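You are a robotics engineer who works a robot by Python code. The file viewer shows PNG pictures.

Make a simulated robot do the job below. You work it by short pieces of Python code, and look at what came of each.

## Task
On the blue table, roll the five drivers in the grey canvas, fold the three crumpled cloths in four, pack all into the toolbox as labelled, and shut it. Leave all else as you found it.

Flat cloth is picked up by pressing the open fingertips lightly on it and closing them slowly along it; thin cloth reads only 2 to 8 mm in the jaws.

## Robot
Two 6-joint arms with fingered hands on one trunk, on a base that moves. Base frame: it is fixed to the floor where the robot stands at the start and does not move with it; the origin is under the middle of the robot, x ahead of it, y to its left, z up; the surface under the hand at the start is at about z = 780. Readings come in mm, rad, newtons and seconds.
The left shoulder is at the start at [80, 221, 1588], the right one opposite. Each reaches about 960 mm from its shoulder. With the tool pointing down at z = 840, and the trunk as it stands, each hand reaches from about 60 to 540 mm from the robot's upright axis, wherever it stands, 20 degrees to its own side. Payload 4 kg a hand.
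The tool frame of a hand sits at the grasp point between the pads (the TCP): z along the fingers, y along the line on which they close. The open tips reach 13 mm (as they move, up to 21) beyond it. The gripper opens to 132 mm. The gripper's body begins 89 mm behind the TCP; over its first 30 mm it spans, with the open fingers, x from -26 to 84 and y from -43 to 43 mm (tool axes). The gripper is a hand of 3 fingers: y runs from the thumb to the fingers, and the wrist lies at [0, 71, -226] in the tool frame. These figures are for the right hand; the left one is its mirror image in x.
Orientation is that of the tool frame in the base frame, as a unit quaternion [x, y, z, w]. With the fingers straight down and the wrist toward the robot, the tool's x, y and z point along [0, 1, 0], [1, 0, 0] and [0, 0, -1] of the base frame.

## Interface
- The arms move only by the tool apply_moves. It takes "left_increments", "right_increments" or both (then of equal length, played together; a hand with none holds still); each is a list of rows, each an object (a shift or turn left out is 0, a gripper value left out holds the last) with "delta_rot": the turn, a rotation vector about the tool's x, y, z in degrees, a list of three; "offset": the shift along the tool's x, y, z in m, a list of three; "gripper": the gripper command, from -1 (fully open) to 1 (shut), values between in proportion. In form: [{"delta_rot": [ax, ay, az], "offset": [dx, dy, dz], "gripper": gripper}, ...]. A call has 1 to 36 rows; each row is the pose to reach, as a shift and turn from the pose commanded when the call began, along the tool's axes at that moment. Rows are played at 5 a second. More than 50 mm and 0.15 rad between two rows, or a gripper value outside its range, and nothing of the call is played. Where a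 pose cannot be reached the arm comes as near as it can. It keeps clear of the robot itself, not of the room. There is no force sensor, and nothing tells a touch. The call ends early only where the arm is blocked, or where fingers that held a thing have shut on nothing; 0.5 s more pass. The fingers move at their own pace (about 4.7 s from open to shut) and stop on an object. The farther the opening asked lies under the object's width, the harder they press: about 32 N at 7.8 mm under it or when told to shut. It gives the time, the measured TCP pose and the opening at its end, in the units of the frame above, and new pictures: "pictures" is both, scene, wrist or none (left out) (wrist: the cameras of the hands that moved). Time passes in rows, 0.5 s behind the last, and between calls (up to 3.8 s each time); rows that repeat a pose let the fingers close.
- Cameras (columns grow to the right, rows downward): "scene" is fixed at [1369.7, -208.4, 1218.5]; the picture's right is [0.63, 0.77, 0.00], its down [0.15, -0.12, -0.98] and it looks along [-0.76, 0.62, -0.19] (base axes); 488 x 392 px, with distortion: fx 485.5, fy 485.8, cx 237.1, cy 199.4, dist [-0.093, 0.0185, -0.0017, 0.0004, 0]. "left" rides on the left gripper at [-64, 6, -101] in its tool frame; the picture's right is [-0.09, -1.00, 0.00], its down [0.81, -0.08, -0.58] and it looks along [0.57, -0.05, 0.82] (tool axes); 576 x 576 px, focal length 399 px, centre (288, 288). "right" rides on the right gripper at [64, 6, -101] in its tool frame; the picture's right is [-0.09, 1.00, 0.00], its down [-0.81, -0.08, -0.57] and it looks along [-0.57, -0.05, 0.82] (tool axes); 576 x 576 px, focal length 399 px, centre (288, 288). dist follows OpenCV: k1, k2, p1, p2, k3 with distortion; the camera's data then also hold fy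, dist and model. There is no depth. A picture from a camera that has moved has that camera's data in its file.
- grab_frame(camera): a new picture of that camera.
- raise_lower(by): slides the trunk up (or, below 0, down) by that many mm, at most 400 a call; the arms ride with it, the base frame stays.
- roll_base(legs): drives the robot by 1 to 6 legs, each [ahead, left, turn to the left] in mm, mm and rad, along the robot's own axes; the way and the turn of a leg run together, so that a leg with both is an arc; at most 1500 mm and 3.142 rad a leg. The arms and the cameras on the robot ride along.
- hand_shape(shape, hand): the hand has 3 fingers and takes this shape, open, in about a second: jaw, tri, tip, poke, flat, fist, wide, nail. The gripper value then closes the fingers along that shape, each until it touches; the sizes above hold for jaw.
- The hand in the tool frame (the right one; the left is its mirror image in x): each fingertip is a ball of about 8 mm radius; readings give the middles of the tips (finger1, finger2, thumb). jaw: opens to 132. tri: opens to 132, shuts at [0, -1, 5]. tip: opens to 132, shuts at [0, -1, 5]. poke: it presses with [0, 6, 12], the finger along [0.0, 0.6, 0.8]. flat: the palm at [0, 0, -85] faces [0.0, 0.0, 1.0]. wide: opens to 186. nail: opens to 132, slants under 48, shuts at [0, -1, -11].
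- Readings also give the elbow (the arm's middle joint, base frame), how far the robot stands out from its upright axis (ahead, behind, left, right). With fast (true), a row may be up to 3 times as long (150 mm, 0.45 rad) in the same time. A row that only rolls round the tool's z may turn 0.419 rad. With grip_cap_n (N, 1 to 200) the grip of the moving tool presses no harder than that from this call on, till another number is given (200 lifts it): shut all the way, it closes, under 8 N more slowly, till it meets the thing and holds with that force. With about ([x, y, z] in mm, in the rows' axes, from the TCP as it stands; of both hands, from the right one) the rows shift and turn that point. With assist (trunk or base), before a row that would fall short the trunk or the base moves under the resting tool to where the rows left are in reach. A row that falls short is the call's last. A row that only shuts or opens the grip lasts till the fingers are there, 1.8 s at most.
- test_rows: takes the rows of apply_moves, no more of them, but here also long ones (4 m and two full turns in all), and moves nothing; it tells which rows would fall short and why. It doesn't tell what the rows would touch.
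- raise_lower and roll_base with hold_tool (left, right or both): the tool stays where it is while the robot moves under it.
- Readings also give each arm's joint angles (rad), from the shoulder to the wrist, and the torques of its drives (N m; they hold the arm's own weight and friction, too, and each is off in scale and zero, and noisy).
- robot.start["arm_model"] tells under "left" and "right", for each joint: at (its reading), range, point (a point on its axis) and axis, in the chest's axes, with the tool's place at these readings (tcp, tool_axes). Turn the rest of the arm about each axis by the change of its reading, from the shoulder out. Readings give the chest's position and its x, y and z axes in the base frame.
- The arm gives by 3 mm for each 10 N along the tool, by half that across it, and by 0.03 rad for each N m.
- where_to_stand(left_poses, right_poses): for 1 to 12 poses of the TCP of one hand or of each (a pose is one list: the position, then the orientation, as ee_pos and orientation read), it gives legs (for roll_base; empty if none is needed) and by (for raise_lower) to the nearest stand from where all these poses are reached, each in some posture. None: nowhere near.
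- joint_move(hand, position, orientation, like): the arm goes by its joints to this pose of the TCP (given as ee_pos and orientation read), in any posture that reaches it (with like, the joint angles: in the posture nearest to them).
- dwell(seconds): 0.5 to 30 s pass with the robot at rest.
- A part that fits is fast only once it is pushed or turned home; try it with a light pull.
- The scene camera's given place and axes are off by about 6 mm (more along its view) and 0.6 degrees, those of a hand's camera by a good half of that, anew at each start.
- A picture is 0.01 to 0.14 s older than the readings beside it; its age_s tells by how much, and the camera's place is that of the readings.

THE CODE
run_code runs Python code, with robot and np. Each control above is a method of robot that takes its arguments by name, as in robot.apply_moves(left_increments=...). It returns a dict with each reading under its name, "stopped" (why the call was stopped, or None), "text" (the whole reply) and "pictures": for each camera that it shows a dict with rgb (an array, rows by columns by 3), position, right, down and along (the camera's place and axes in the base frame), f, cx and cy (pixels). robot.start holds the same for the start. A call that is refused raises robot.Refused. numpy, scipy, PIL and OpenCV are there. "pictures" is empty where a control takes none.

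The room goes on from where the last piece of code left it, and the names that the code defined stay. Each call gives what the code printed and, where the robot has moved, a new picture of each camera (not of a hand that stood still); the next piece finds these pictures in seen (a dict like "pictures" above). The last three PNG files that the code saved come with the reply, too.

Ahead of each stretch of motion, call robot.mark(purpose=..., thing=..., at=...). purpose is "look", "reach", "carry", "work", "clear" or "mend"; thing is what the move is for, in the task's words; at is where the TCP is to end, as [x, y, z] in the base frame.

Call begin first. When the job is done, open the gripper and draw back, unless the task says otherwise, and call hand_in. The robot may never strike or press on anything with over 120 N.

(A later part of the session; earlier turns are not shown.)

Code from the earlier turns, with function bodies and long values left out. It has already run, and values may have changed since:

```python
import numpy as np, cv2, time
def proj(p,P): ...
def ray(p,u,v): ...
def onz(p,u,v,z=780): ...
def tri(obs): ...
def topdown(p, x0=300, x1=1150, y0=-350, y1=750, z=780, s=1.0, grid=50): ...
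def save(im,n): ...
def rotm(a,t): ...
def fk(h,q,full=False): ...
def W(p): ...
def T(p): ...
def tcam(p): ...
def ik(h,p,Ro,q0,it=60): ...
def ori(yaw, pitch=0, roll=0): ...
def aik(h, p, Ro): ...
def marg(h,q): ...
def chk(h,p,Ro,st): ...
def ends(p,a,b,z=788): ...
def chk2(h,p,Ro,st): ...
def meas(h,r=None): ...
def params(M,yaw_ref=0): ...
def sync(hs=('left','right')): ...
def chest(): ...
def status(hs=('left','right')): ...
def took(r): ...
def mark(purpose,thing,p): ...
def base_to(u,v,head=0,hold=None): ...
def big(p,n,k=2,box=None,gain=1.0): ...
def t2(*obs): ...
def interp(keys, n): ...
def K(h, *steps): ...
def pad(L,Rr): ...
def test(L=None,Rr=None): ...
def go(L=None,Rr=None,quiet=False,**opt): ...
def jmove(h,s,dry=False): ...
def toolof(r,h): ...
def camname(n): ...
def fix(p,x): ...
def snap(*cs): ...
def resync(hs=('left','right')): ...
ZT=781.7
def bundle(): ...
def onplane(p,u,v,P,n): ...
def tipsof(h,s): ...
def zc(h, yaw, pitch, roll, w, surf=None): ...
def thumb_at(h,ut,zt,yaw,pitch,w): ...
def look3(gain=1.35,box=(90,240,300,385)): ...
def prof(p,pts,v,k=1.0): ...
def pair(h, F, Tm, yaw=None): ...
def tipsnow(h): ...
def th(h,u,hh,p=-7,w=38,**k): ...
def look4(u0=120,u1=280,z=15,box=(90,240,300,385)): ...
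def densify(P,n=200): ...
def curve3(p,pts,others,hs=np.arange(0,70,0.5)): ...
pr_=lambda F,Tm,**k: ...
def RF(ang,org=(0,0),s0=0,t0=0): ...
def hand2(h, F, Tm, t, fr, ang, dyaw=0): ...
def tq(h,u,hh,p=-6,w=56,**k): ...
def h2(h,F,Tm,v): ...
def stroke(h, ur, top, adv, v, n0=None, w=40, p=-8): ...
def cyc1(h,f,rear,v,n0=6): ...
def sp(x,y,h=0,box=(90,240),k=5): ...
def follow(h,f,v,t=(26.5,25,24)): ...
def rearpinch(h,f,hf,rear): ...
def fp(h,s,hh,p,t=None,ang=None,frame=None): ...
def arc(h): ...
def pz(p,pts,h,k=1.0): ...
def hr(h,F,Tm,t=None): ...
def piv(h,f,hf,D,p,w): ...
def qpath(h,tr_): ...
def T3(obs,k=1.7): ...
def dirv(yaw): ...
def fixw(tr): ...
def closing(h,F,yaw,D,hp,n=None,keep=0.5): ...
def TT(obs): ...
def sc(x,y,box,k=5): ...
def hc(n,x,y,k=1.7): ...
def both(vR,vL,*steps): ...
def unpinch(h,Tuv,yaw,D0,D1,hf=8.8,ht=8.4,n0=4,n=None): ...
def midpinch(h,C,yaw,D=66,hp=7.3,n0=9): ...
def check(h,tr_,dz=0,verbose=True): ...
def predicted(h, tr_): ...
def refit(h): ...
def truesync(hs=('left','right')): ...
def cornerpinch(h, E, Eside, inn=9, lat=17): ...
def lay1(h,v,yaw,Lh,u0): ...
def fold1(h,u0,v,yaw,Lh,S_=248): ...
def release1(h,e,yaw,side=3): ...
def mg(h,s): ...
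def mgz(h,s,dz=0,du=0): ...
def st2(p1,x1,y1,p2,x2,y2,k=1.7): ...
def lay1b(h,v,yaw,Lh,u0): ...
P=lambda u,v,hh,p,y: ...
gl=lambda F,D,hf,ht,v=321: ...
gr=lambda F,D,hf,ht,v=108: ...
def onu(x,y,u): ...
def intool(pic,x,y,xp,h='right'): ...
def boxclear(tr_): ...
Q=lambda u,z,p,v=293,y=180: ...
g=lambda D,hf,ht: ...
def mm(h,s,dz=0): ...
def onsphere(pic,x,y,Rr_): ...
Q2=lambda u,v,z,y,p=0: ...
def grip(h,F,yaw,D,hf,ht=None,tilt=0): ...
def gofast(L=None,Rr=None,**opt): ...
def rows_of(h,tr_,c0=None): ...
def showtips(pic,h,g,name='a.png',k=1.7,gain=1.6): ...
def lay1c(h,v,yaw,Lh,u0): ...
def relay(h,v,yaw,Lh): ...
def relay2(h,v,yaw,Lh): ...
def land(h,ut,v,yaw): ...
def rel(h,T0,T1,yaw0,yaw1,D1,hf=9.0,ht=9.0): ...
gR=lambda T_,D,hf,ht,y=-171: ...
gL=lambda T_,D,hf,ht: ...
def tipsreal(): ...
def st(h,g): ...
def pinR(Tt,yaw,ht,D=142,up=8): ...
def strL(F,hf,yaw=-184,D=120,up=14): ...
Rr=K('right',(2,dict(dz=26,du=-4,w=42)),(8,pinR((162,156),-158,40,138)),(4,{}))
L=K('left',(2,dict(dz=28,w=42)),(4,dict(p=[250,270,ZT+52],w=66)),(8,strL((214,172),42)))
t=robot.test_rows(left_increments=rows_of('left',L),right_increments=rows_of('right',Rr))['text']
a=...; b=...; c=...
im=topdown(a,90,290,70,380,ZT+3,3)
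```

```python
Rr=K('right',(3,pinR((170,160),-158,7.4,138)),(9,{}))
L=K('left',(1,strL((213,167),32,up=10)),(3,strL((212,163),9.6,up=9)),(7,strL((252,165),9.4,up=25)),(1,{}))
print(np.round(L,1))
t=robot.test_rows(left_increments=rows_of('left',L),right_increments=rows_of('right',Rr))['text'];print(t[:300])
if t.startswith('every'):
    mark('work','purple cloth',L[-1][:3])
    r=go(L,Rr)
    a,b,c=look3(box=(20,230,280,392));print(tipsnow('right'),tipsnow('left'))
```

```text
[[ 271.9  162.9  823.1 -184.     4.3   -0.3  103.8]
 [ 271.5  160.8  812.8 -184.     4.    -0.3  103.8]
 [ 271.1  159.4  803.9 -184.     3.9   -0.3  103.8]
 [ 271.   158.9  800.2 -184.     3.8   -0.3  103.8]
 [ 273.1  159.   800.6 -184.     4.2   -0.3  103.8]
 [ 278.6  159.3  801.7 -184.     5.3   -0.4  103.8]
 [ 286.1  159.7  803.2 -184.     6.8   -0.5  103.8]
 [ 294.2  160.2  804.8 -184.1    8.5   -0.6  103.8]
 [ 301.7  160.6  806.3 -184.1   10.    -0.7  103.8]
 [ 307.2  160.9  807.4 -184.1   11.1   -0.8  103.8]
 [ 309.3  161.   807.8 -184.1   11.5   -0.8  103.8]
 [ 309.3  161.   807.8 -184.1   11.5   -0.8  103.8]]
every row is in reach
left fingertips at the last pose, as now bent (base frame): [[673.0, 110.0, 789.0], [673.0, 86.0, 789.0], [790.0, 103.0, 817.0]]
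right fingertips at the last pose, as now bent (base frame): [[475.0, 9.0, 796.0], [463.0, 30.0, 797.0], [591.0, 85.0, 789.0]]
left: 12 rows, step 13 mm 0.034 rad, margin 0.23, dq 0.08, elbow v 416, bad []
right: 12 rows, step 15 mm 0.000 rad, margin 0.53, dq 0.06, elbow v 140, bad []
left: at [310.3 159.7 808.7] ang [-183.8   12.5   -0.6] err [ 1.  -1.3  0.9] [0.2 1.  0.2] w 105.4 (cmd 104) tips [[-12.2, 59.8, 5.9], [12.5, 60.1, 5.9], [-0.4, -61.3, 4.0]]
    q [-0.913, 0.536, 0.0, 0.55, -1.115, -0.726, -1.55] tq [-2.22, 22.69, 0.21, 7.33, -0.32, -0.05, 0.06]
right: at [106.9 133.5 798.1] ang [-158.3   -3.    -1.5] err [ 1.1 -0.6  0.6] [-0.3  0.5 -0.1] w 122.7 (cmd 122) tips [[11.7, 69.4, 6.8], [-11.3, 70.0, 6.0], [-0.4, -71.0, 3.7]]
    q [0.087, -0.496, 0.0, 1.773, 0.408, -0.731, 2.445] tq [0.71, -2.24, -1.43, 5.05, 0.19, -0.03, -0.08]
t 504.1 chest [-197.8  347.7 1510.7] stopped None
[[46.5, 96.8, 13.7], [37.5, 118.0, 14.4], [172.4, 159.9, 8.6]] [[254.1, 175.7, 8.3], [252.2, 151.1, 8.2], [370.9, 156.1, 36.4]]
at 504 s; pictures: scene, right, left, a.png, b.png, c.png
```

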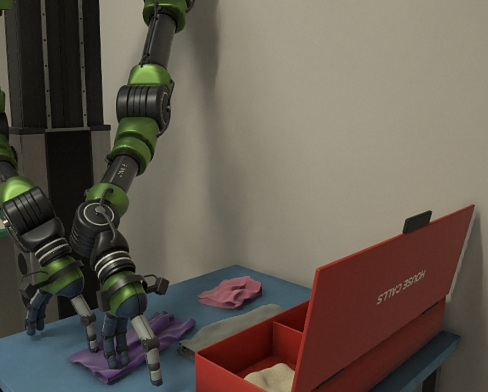

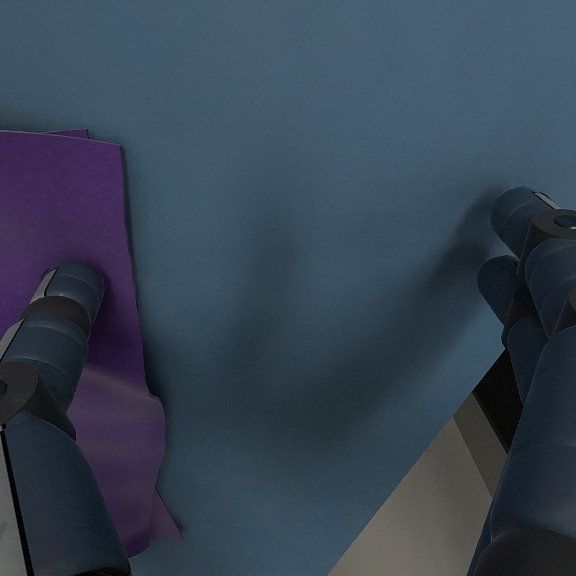

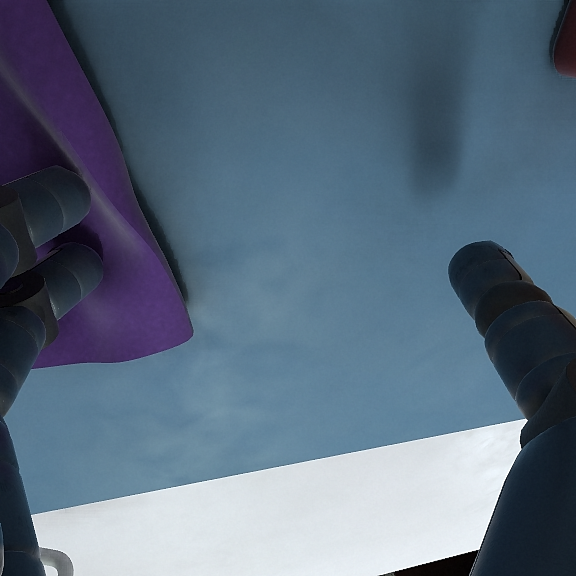

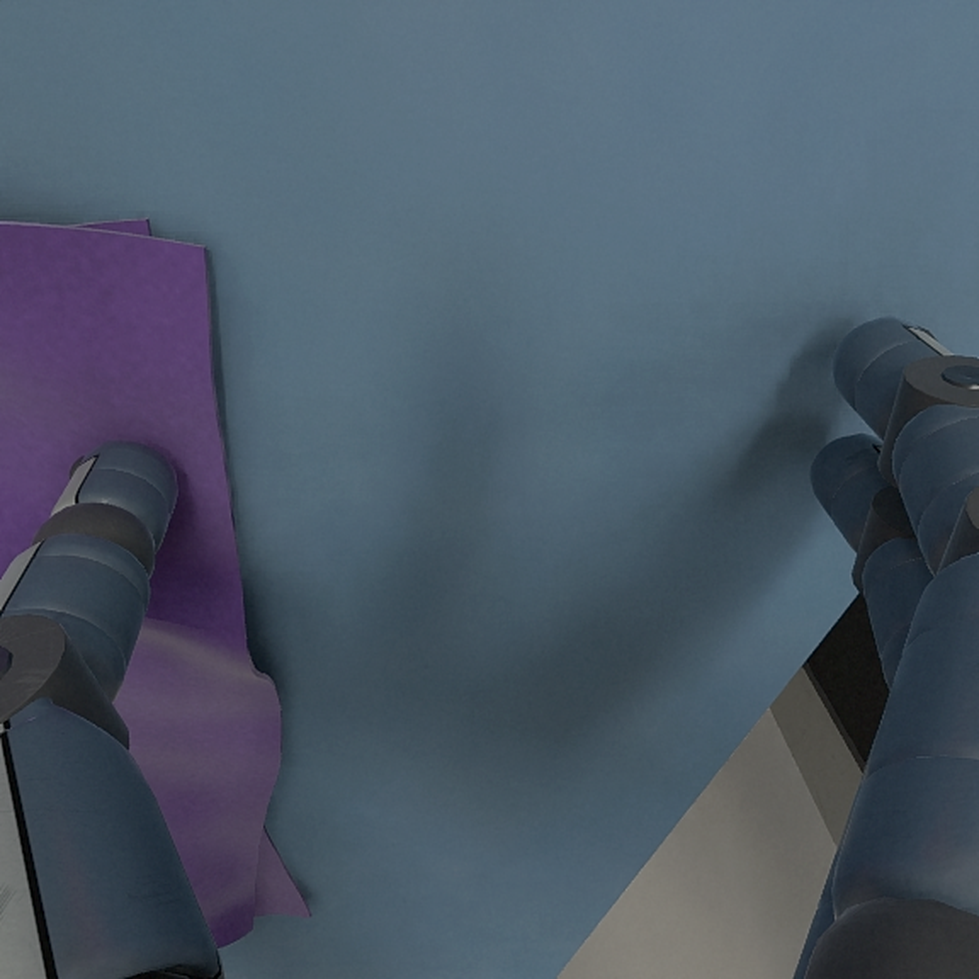

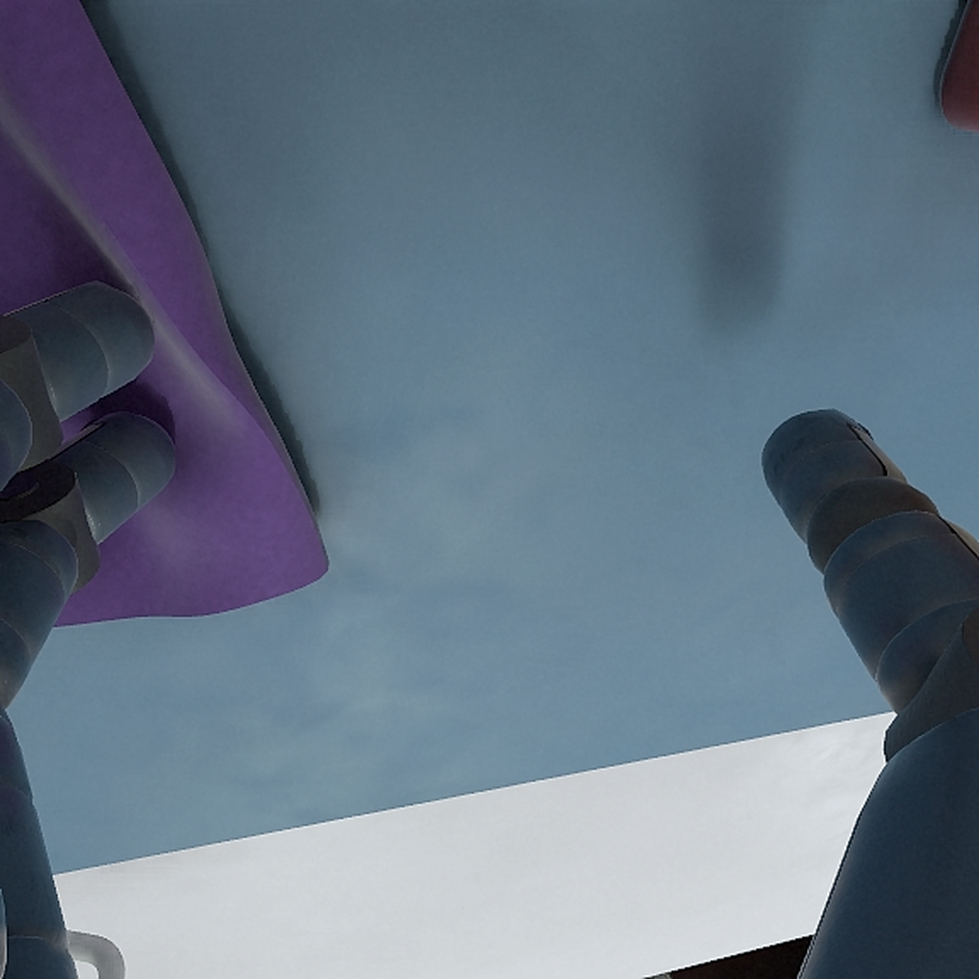

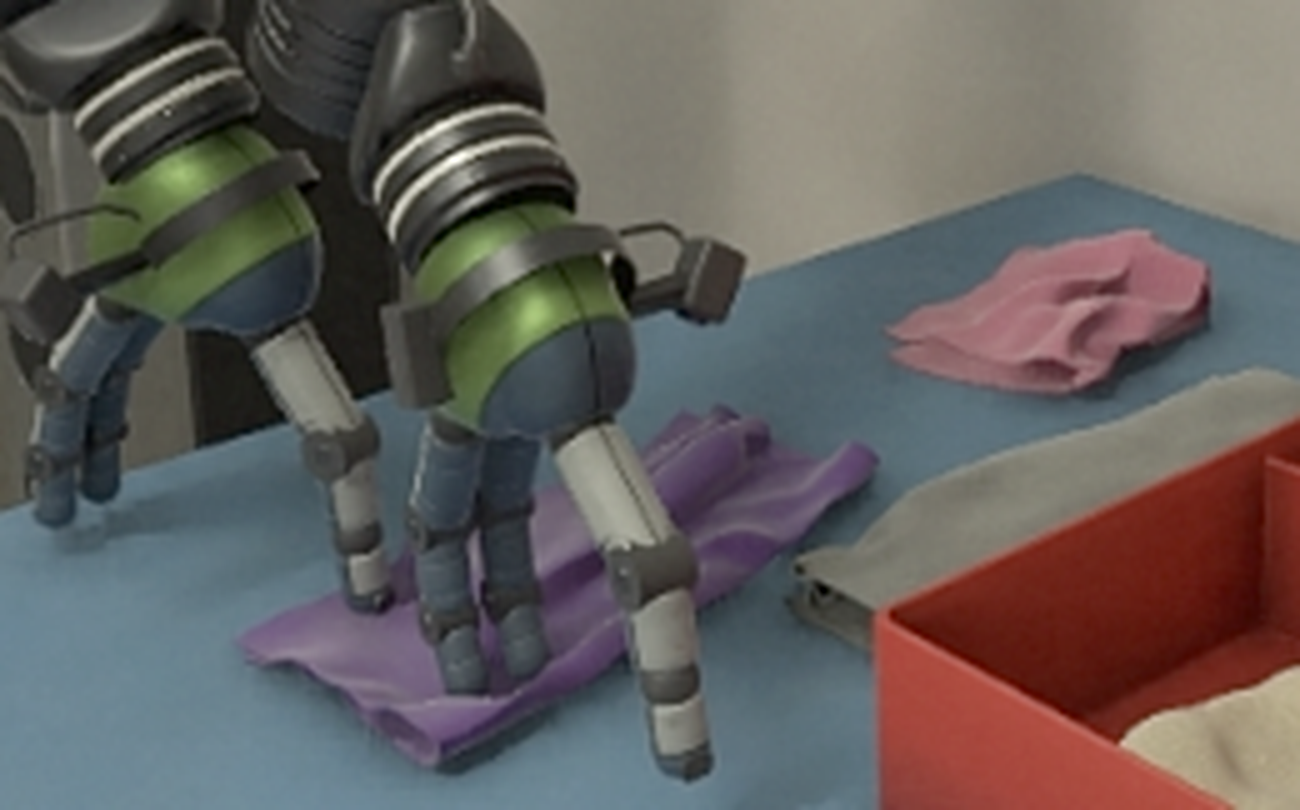

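```python
print('flap edge',pz(a,[(205,247),(232,500),(250,660),(282,720),(265,828),(252,930)],3,1.7),'low',pz(a,[(148,219),(311,916)],1,1.7))
print('fold',pz(b,[(328,565),(290,460),(230,330),(195,225),(80,0)],5,1.7))
Rr=K('right',(2,dict(dz=24,dv=6)),(7,pinR((146,288),-136,36,138)))
L=K('left',(2,dict(dz=28,dv=8)),(7,strL((206,296),44,up=14)))
t=robot.test_rows(left_increments=rows_of('left',L),right_increments=rows_of('right',Rr))['text'];print(t[:300])
if t.startswith('every'):
    mark('work','purple cloth',L[-1][:3])
    r=go(L,Rr)
    a,b,c=look3(box=(20,230,280,392));print(tipsnow('right'),tipsnow('left'))
```

```text
flap edge [[163.0, 111.0], [155.0, 162.0], [147.0, 210.0], [137.0, 231.0], [136.0, 285.0], [133.0, 354.0]] low [[172.0, 110.0], [114.0, 345.0]]
fold [[282.0, 119.0], [278.0, 147.0], [272.0, 174.0], [270.0, 191.0], [262.0, 219.0]]
every row is in reach
left fingertips at the last pose, as now bent (base frame): [[611.0, 235.0, 824.0], [612.0, 211.0, 823.0], [731.0, 228.0, 840.0]]
right fingertips at the last pose, as now bent (base frame): [[474.0, 95.0, 825.0], [455.0, 111.0, 825.0], [554.0, 210.0, 817.0]]
left: 9 rows, step 25 mm 0.019 rad, margin 0.40, dq 0.12, elbow v 524, bad []
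right: 9 rows, step 19 mm 0.078 rad, margin 0.38, dq 0.08, elbow v 135, bad []
left: at [264.9 291.4 836.5] ang [-184.     7.3   -0.3] err [ 0.3 -0.5 -0.5] [0.1 1.1 0.1] w 103.4 (cmd 104) tips [[-12.2, 59.8, 5.9], [12.0, 60.4, 4.9], [-0.4, -61.3, 4.0]]
    q [-0.764, 0.061, 0.0, 1.365, -0.677, -0.855, -2.145] tq [-2.02, 15.71, 0.39, 9.34, -0.57, 0.16, 0.12]
right: at [ 96.6 239.8 825.7] ang [-135.9   -2.8   -2.8] err [ 0.4 -0.1 -0.4] [ 0.  -0.1 -0.2] w 123.6 (cmd 122) tips [[11.7, 69.4, 6.8], [-11.3, 70.0, 6.0], [0.9, -70.5, 4.9]]
    q [-0.4, -0.475, 0.0, 1.85, 0.295, -0.801, 2.63] tq [0.43, -0.12, -0.42, 6.44, 0.32, 0.23, -0.1]
t 506.4 chest [-197.9  348.4 1510.7] stopped None
[[54.6, 183.0, 42.1], [38.3, 199.1, 42.9], [147.6, 287.8, 34.2]] [[207.3, 307.6, 41.4], [204.9, 283.5, 42.2], [326.1, 287.6, 58.6]]
at 506 s; pictures: scene, right, left, a.png, b.png, c.png
```

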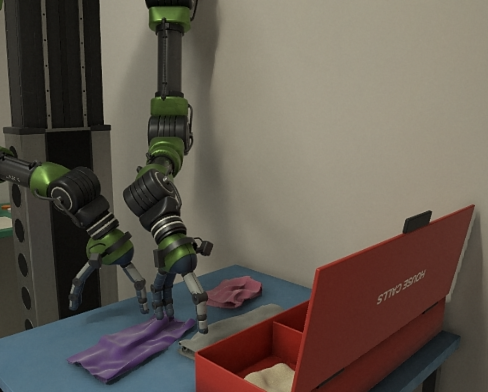

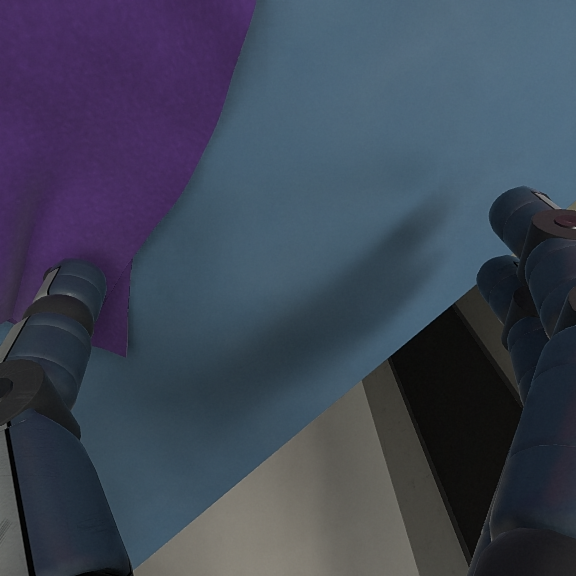

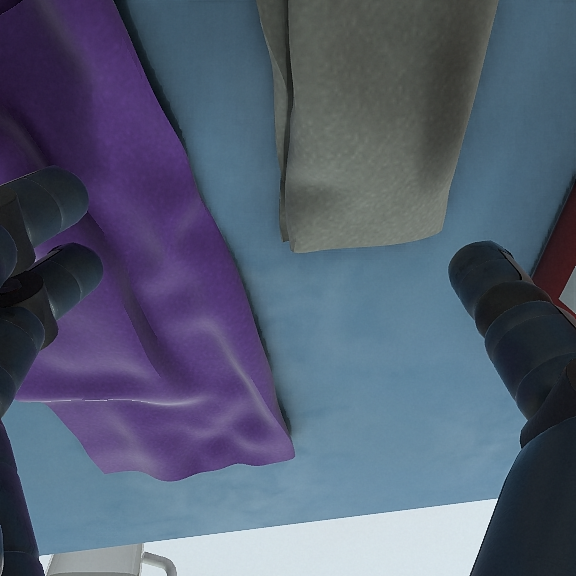

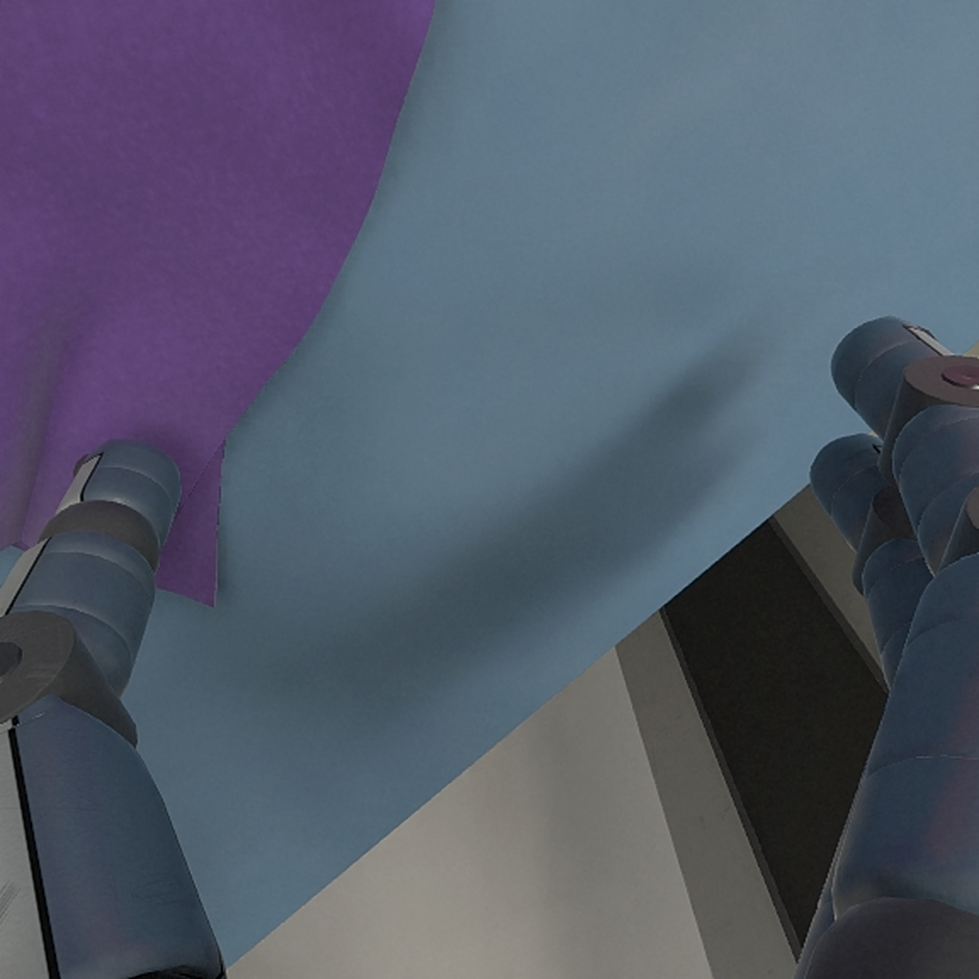

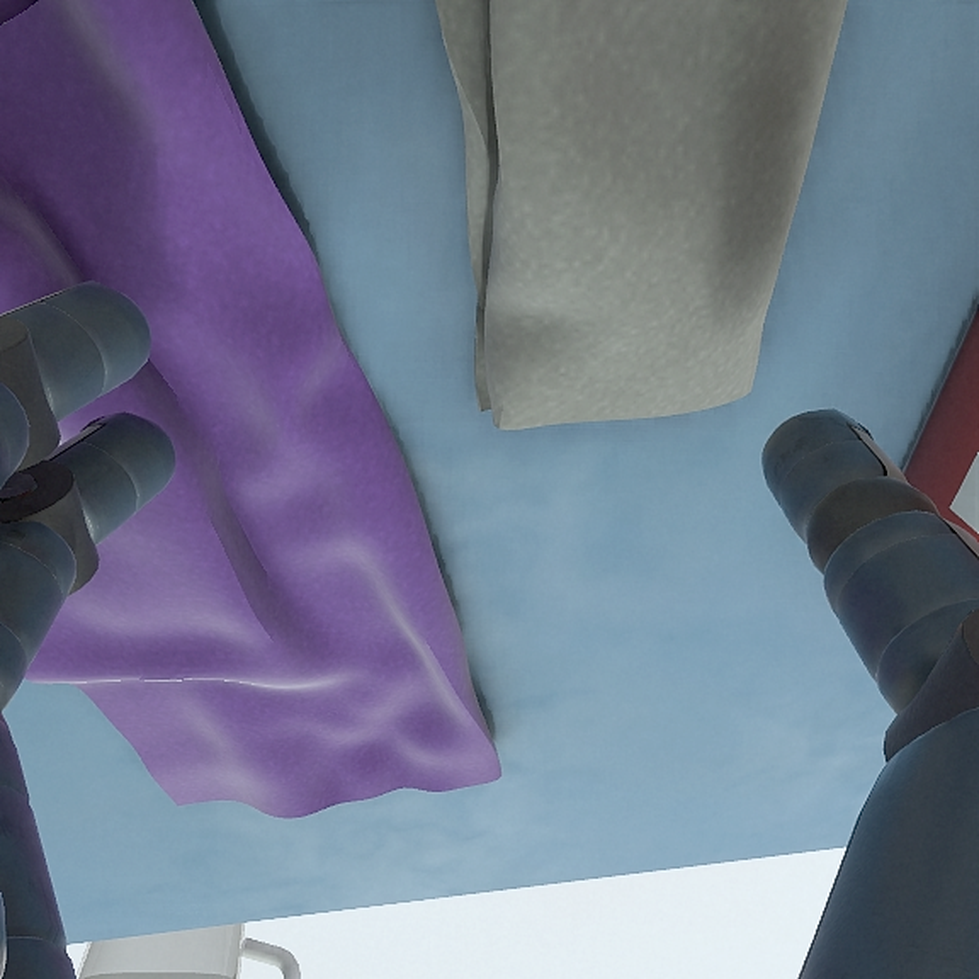

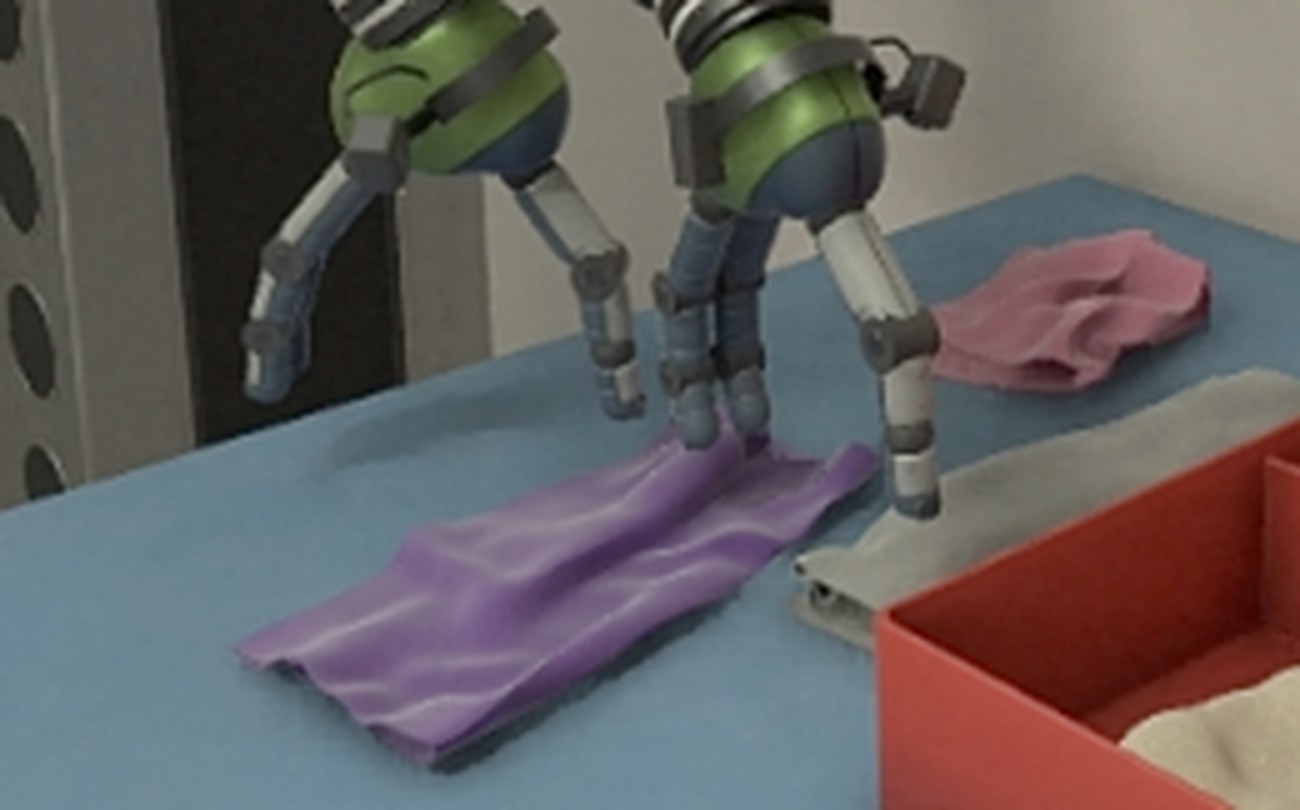

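```python
print('flap edge',pz(a,[(435,5),(375,200),(300,345),(225,440),(190,495)],3,1.7),'low',pz(a,[(221,480),(216,606)],1,1.7))
print('pleat foot',pz(a,[(60,320),(35,430),(20,540)],6,1.7))
print('fold',pz(b,[(195,0),(305,250),(350,350),(410,490),(470,680),(500,775)],4,1.7))
print('pleat back',pz(b,[(0,185),(80,280),(180,410),(225,520),(270,635)],10,1.7),pz(b,[(0,25),(40,0)],10,1.7))
print('right end',pz(b,[(178,803),(85,688)],2,1.7))
im=topdown(b,90,340,70,380,ZT+4,3);save(np.clip(im*1.4,0,255).astype(np.uint8),'a.png')
```

```text
flap edge [[146.0, 190.0], [137.0, 223.0], [134.0, 258.0], [136.0, 290.0], [136.0, 309.0]] low [[131.0, 302.0], [113.0, 343.0]]
pleat foot [[176.0, 281.0], [171.0, 310.0], [163.0, 344.0]]
fold [[222.0, 352.0], [235.0, 310.0], [242.0, 287.0], [254.0, 247.0], [271.0, 169.0], [283.0, 112.0]]
pleat back [[184.0, 323.0], [192.0, 306.0], [204.0, 277.0], [208.0, 246.0], [212.0, 204.0]] [[192.0, 347.0], [199.0, 351.0]]
right end [[164.0, 112.0], [152.0, 178.0]]
at 506 s; pictures: a.png
```

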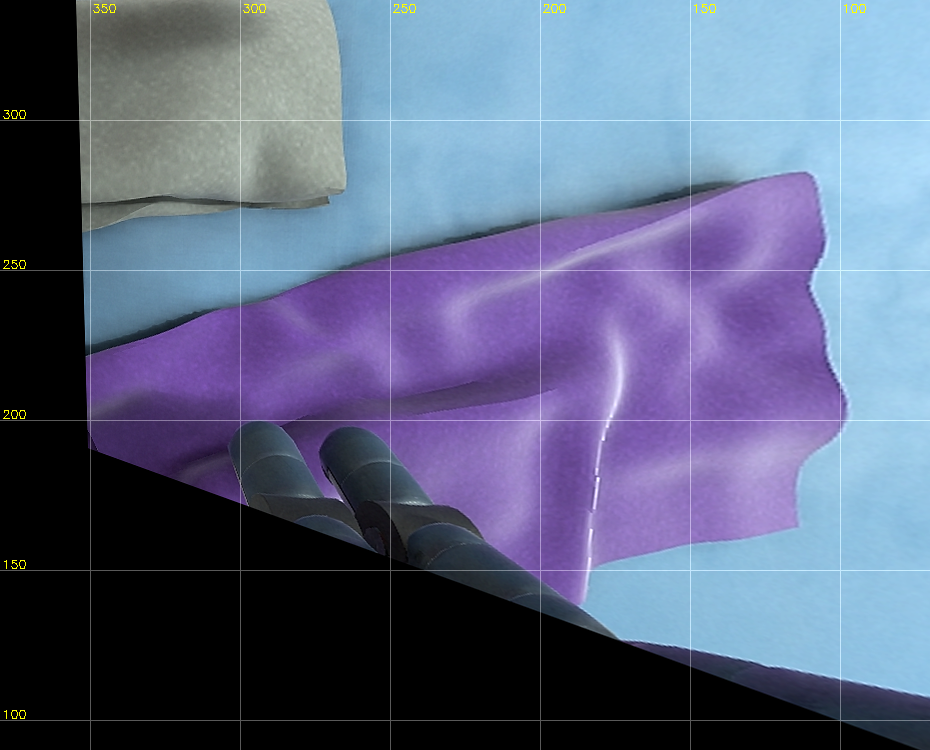

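```python
Rr=K('right',(3,pinR((145,289),-136,7.6,138)),(8,{}))
L=K('left',(1,strL((207,299),33,up=18)),(3,strL((207,301),9.6,up=28)),(6,strL((238,308),9.4,up=30)),(1,{}))
t=robot.test_rows(left_increments=rows_of('left',L),right_increments=rows_of('right',Rr))['text'];print(t[:300])
if t.startswith('every'):
    mark('work','purple cloth',L[-1][:3])
    r=go(L,Rr)
    a,b,c=look3(box=(20,230,280,392));print(tipsnow('right'),tipsnow('left'))
```

```text
every row is in reach
left fingertips at the last pose, as now bent (base frame): [[642.0, 251.0, 790.0], [643.0, 227.0, 790.0], [759.0, 244.0, 822.0]]
right fingertips at the last pose, as now bent (base frame): [[473.0, 96.0, 796.0], [454.0, 111.0, 797.0], [552.0, 210.0, 788.0]]
left: 11 rows, step 10 mm 0.035 rad, margin 0.88, dq 0.08, elbow v 530, bad []
right: 11 rows, step 13 mm 0.000 rad, margin 0.39, dq 0.05, elbow v 78, bad []
left: at [294.4 303.1 810.7] ang [-183.9   14.7   -0.8] err [-0.1 -0.9  0.4] [0.2 0.7 0.2] w 104.7 (cmd 104) tips [[-12.2, 59.8, 5.9], [11.5, 60.1, 5.7], [-0.4, -61.3, 4.0]]
    q [-0.733, 0.08, 0.0, 1.218, -0.923, -0.688, -1.922] tq [-2.44, 15.04, -0.02, 8.73, -0.41, 0.15, 0.04]
right: at [ 95.7 240.8 798.5] ang [-136.    -2.3   -2.4] err [ 0.5 -0.2  0.8] [-0.1  0.3  0.2] w 122.7 (cmd 122) tips [[11.7, 69.4, 6.8], [-11.3, 70.0, 6.0], [-0.4, -69.9, 3.5]]
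    q [-0.4, -0.457, 0.0, 1.754, 0.328, -0.716, 2.592] tq [-0.4, -0.76, -1.09, 4.89, 0.07, -0.25, -0.07]
t 508.9 chest [-198.1  348.5 1510.7] stopped None
[[53.6, 184.0, 14.1], [37.3, 200.2, 14.9], [145.5, 289.3, 9.2]] [[239.0, 319.1, 8.2], [237.1, 295.5, 8.2], [354.6, 299.5, 40.7]]
at 509 s; pictures: scene, right, left, a.png, b.png, c.png
```

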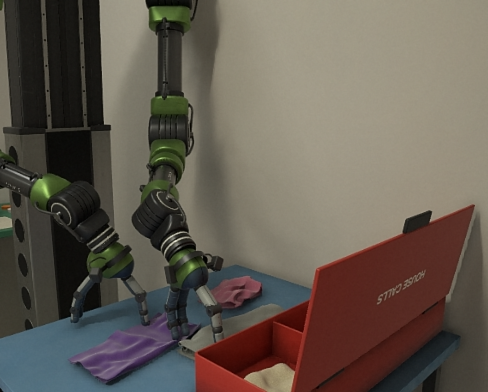

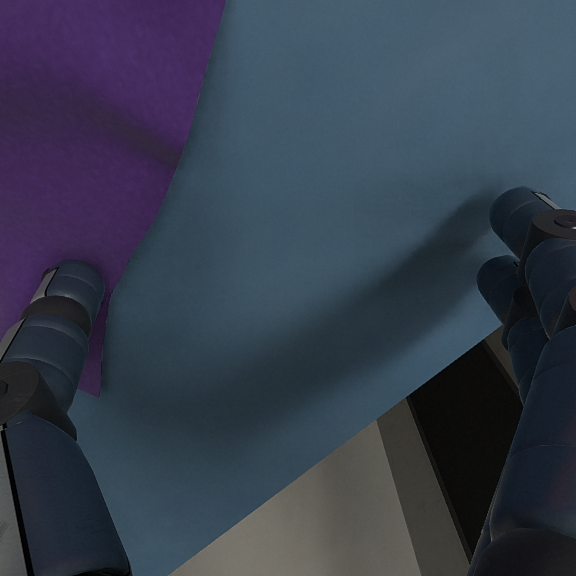

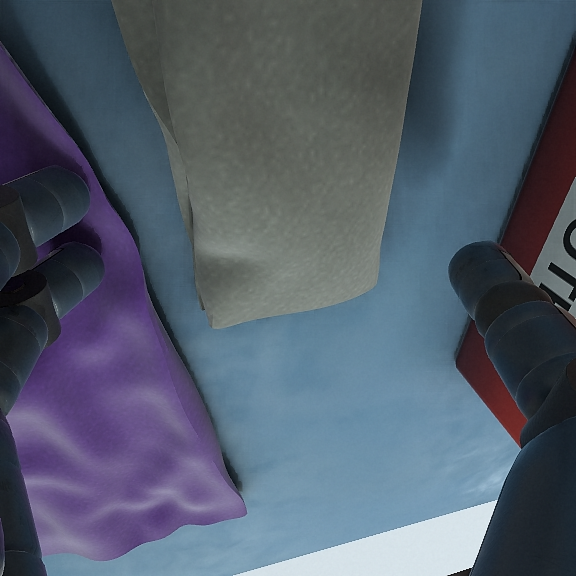

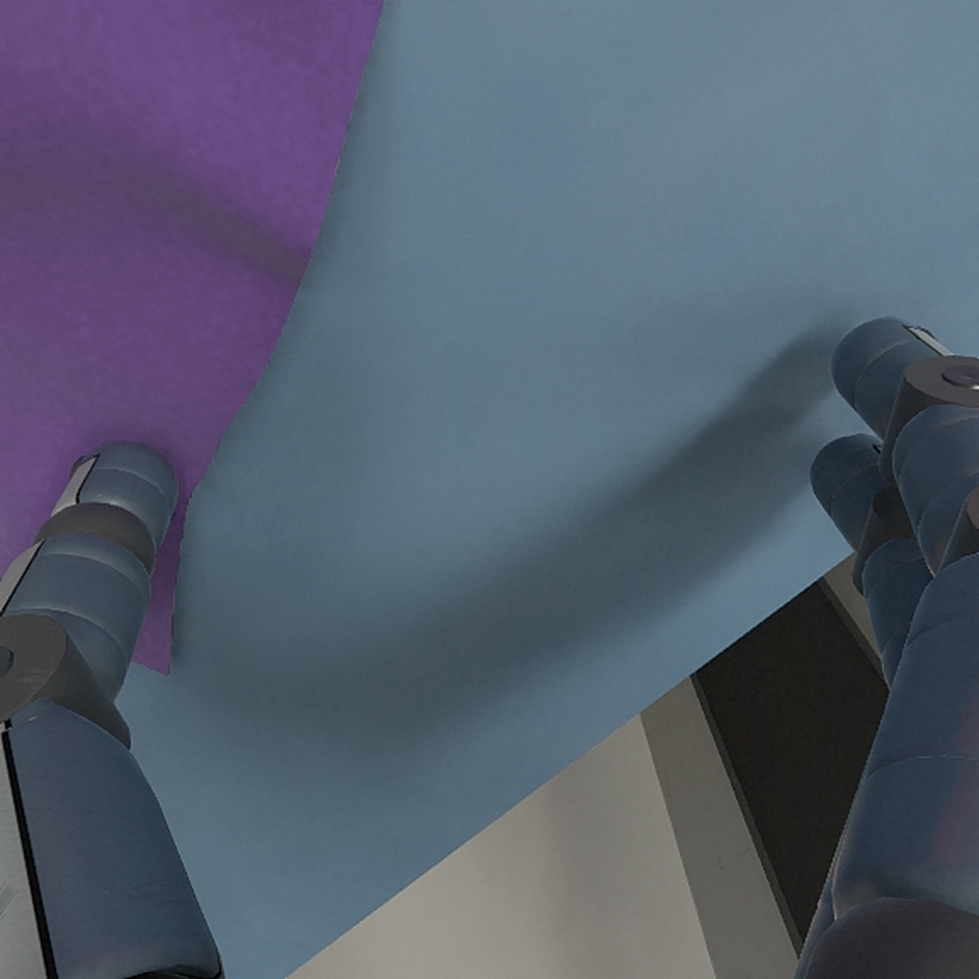

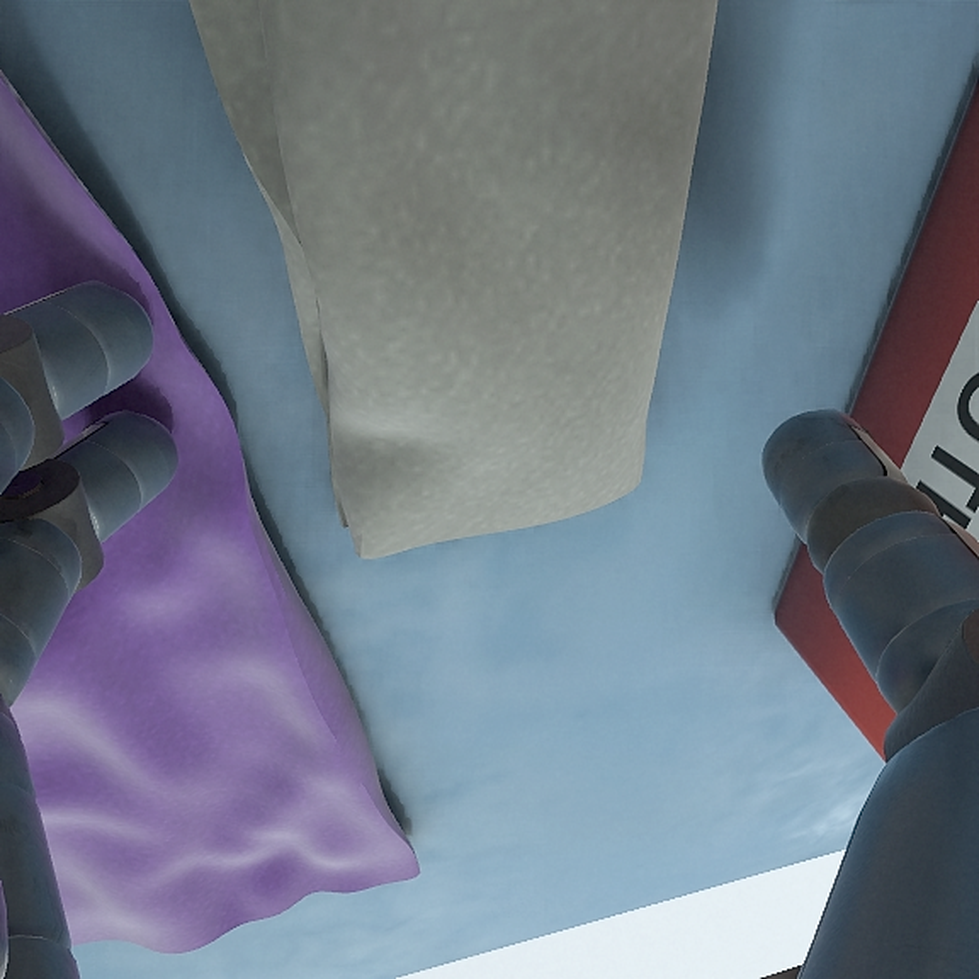

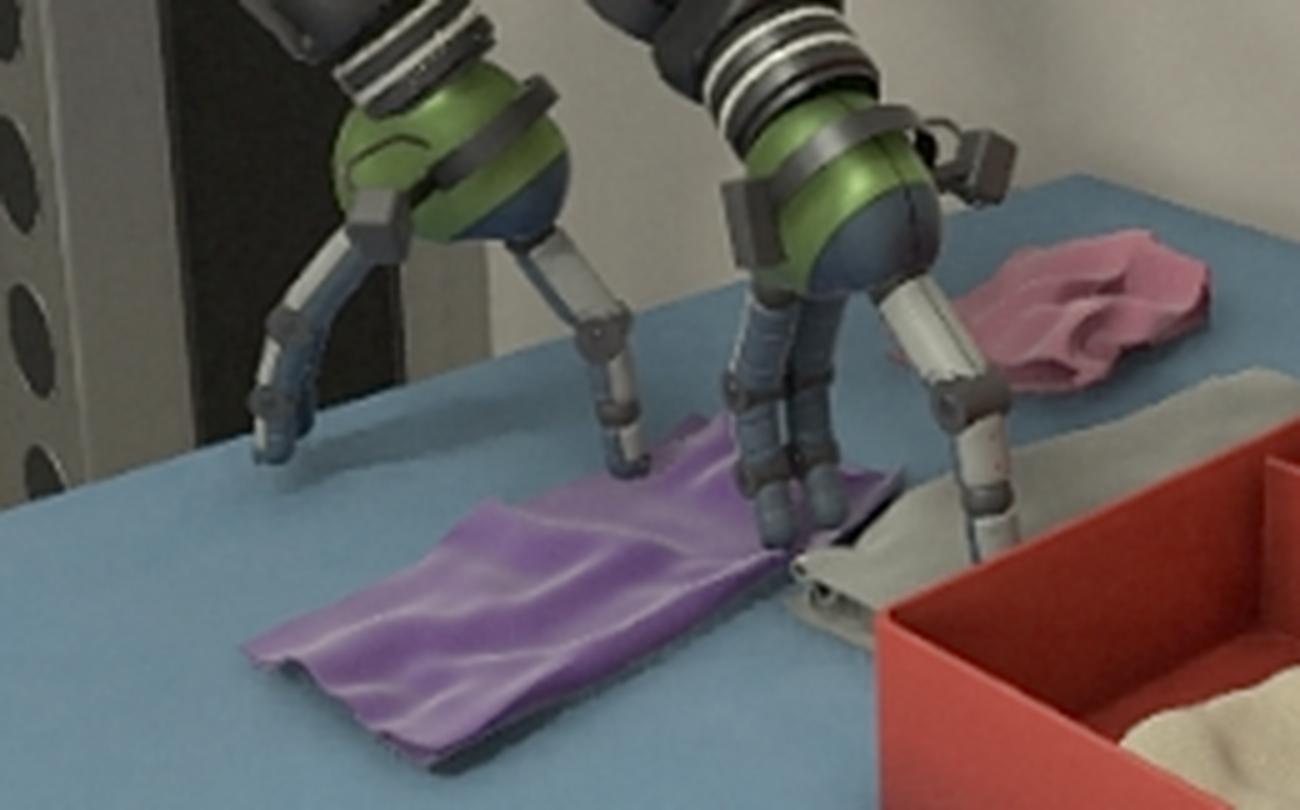

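```python
C=np.array([201.,236.])
for dz in (0,-40,-85,-120,-165):
    o=[]
    for h,s in (('left',[*C,793,-79,0,0]),('left',[*C,900,-95,0,0]),('left',[260,250,992,-130,0,0]),('left',[480,292,1005,-180,0,0]),('left',[553,293,920,-180,25,0]),('left',[466,293,820,-180,11,0]),('right',[*C,793,-79,0,0]),('right',[*C,793,101,0,0]),('right',[553,293,920,180,25,0]),('right',[466,293,820,180,11,0])):
        m=mgz(h,s,dz);o.append(None if m is None else (int(m.argmin()),float(m.min())))
    print(dz,o)
```

```text
0 [None, (4, -0.02), (4, 0.16), (5, 0.42), (2, 0.04), None, (4, 0.57), (4, 0.41), (2, 0.55), (2, 0.4)]
-40 [(4, 0.13), (4, -0.12), (4, 0.08), (5, 0.37), (2, 0.43), (2, 0.3), (4, 0.47), (4, 0.31), (5, 0.59), (5, 0.52)]
-85 [(4, -0.04), (4, -0.23), (4, -0.0), (5, 0.34), (2, 0.64), (2, 0.59), (4, 0.37), (4, 0.21), (5, 0.44), (5, 0.4)]
-120 [(4, -0.14), (4, -0.31), (4, -0.07), (5, 0.31), (5, 0.67), (5, 0.63), (4, 0.29), (4, 0.13), (5, 0.36), (5, 0.34)]
-165 [(4, -0.27), (4, -0.4), (4, -0.14), (5, 0.28), (5, 0.55), (5, 0.54), (4, 0.19), (4, 0.03), (5, 0.28), (5, 0.28)]
at 509 s; pictures: none, as the robot has not moved
```

```python
C=np.array([200.,231.]);ym=101
L=K('left',(2,dict(dz=34,du=-4)),(4,dict(p=[235,420,ZT+105],pitch=4,w=84)),(4,dict(p=[190,490,ZT+120],pitch=0,roll=0,yaw=-176,w=60)),(7,{}))
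Rr=K('right',(2,dict(dz=26,du=8,w=112)),(4,dict(p=[170,215,ZT+72],yaw=-96,pitch=7,roll=0,w=92)),(4,dict(p=[225,222,ZT+76],yaw=-10,pitch=22,w=72)),(3,dict(p=[215,228,ZT+66],yaw=56,pitch=13,w=58)),(4,grip('right',C+dirv(ym)*33.5,ym,67,42)))
check('left',L);check('right',Rr)
t=robot.test_rows(left_increments=rows_of('left',L),right_increments=rows_of('right',Rr))['text'];print(t[:300])
if t.startswith('every'):
    mark('reach','purple cloth',Rr[-1][:3])
    r=gofast(L,Rr)
    a,b,c=look3(box=(20,230,280,392));print(tipsnow('right'),tipsnow('left'))
```

```text
left: 17 rows, step 43 mm 0.058 rad, margin 0.33, dq 0.17, elbow v 597, bad []
right: 17 rows, step 23 mm 0.424 rad, margin 0.06, dq 0.34, elbow v 138, bad []
every row is in reach
left fingertips at the last pose, as now bent (base frame): [[512.0, 415.0, 895.0], [517.0, 392.0, 894.0], [633.0, 425.0, 898.0]]
right fingertips at the last pose, as now bent (base frame): [[581.0, 221.0, 823.0], [604.0, 228.0, 824.0], [634.0, 92.0, 823.0]]
left: at [188.7 489.8 900.7] ang [-176.     1.1   -0. ] err [-1.3 -0.2 -1. ] [ 0.   1.1 -0. ] w 59.3 (cmd 60) tips [[-11.9, 37.2, 5.2], [12.8, 38.3, 5.1], [-0.2, -38.7, 4.4]]
    q [-0.354, -0.358, 0.0, 1.979, -0.332, -0.974, -2.623] tq [-2.68, 4.79, 0.45, 10.18, -0.29, 0.4, 0.06]
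right: at [200.7 231.1 828.3] ang [101.1  -0.5   0.7] err [ 0.7 -0.2  0.2] [ 0.1 -0.3 -0.2] w 49.6 (cmd 51) tips [[11.9, 34.1, 6.0], [-12.0, 33.6, 6.1], [0.3, -33.5, 3.5]]
    q [-0.504, -0.059, 0.0, 1.51, -0.651, -1.674, -1.255] tq [0.31, 5.78, 0.45, 6.02, -0.21, -0.2, -0.19]
t 513.0 chest [-197.9  349.4 1510.7] stopped None
[[182.4, 262.3, 41.1], [205.9, 266.4, 40.9], [206.8, 198.2, 42.7]] [[150.9, 499.0, 113.0], [151.5, 474.3, 113.2], [227.4, 492.7, 115.4]]
at 513 s; pictures: scene, right, left, a.png, b.png, c.png
```

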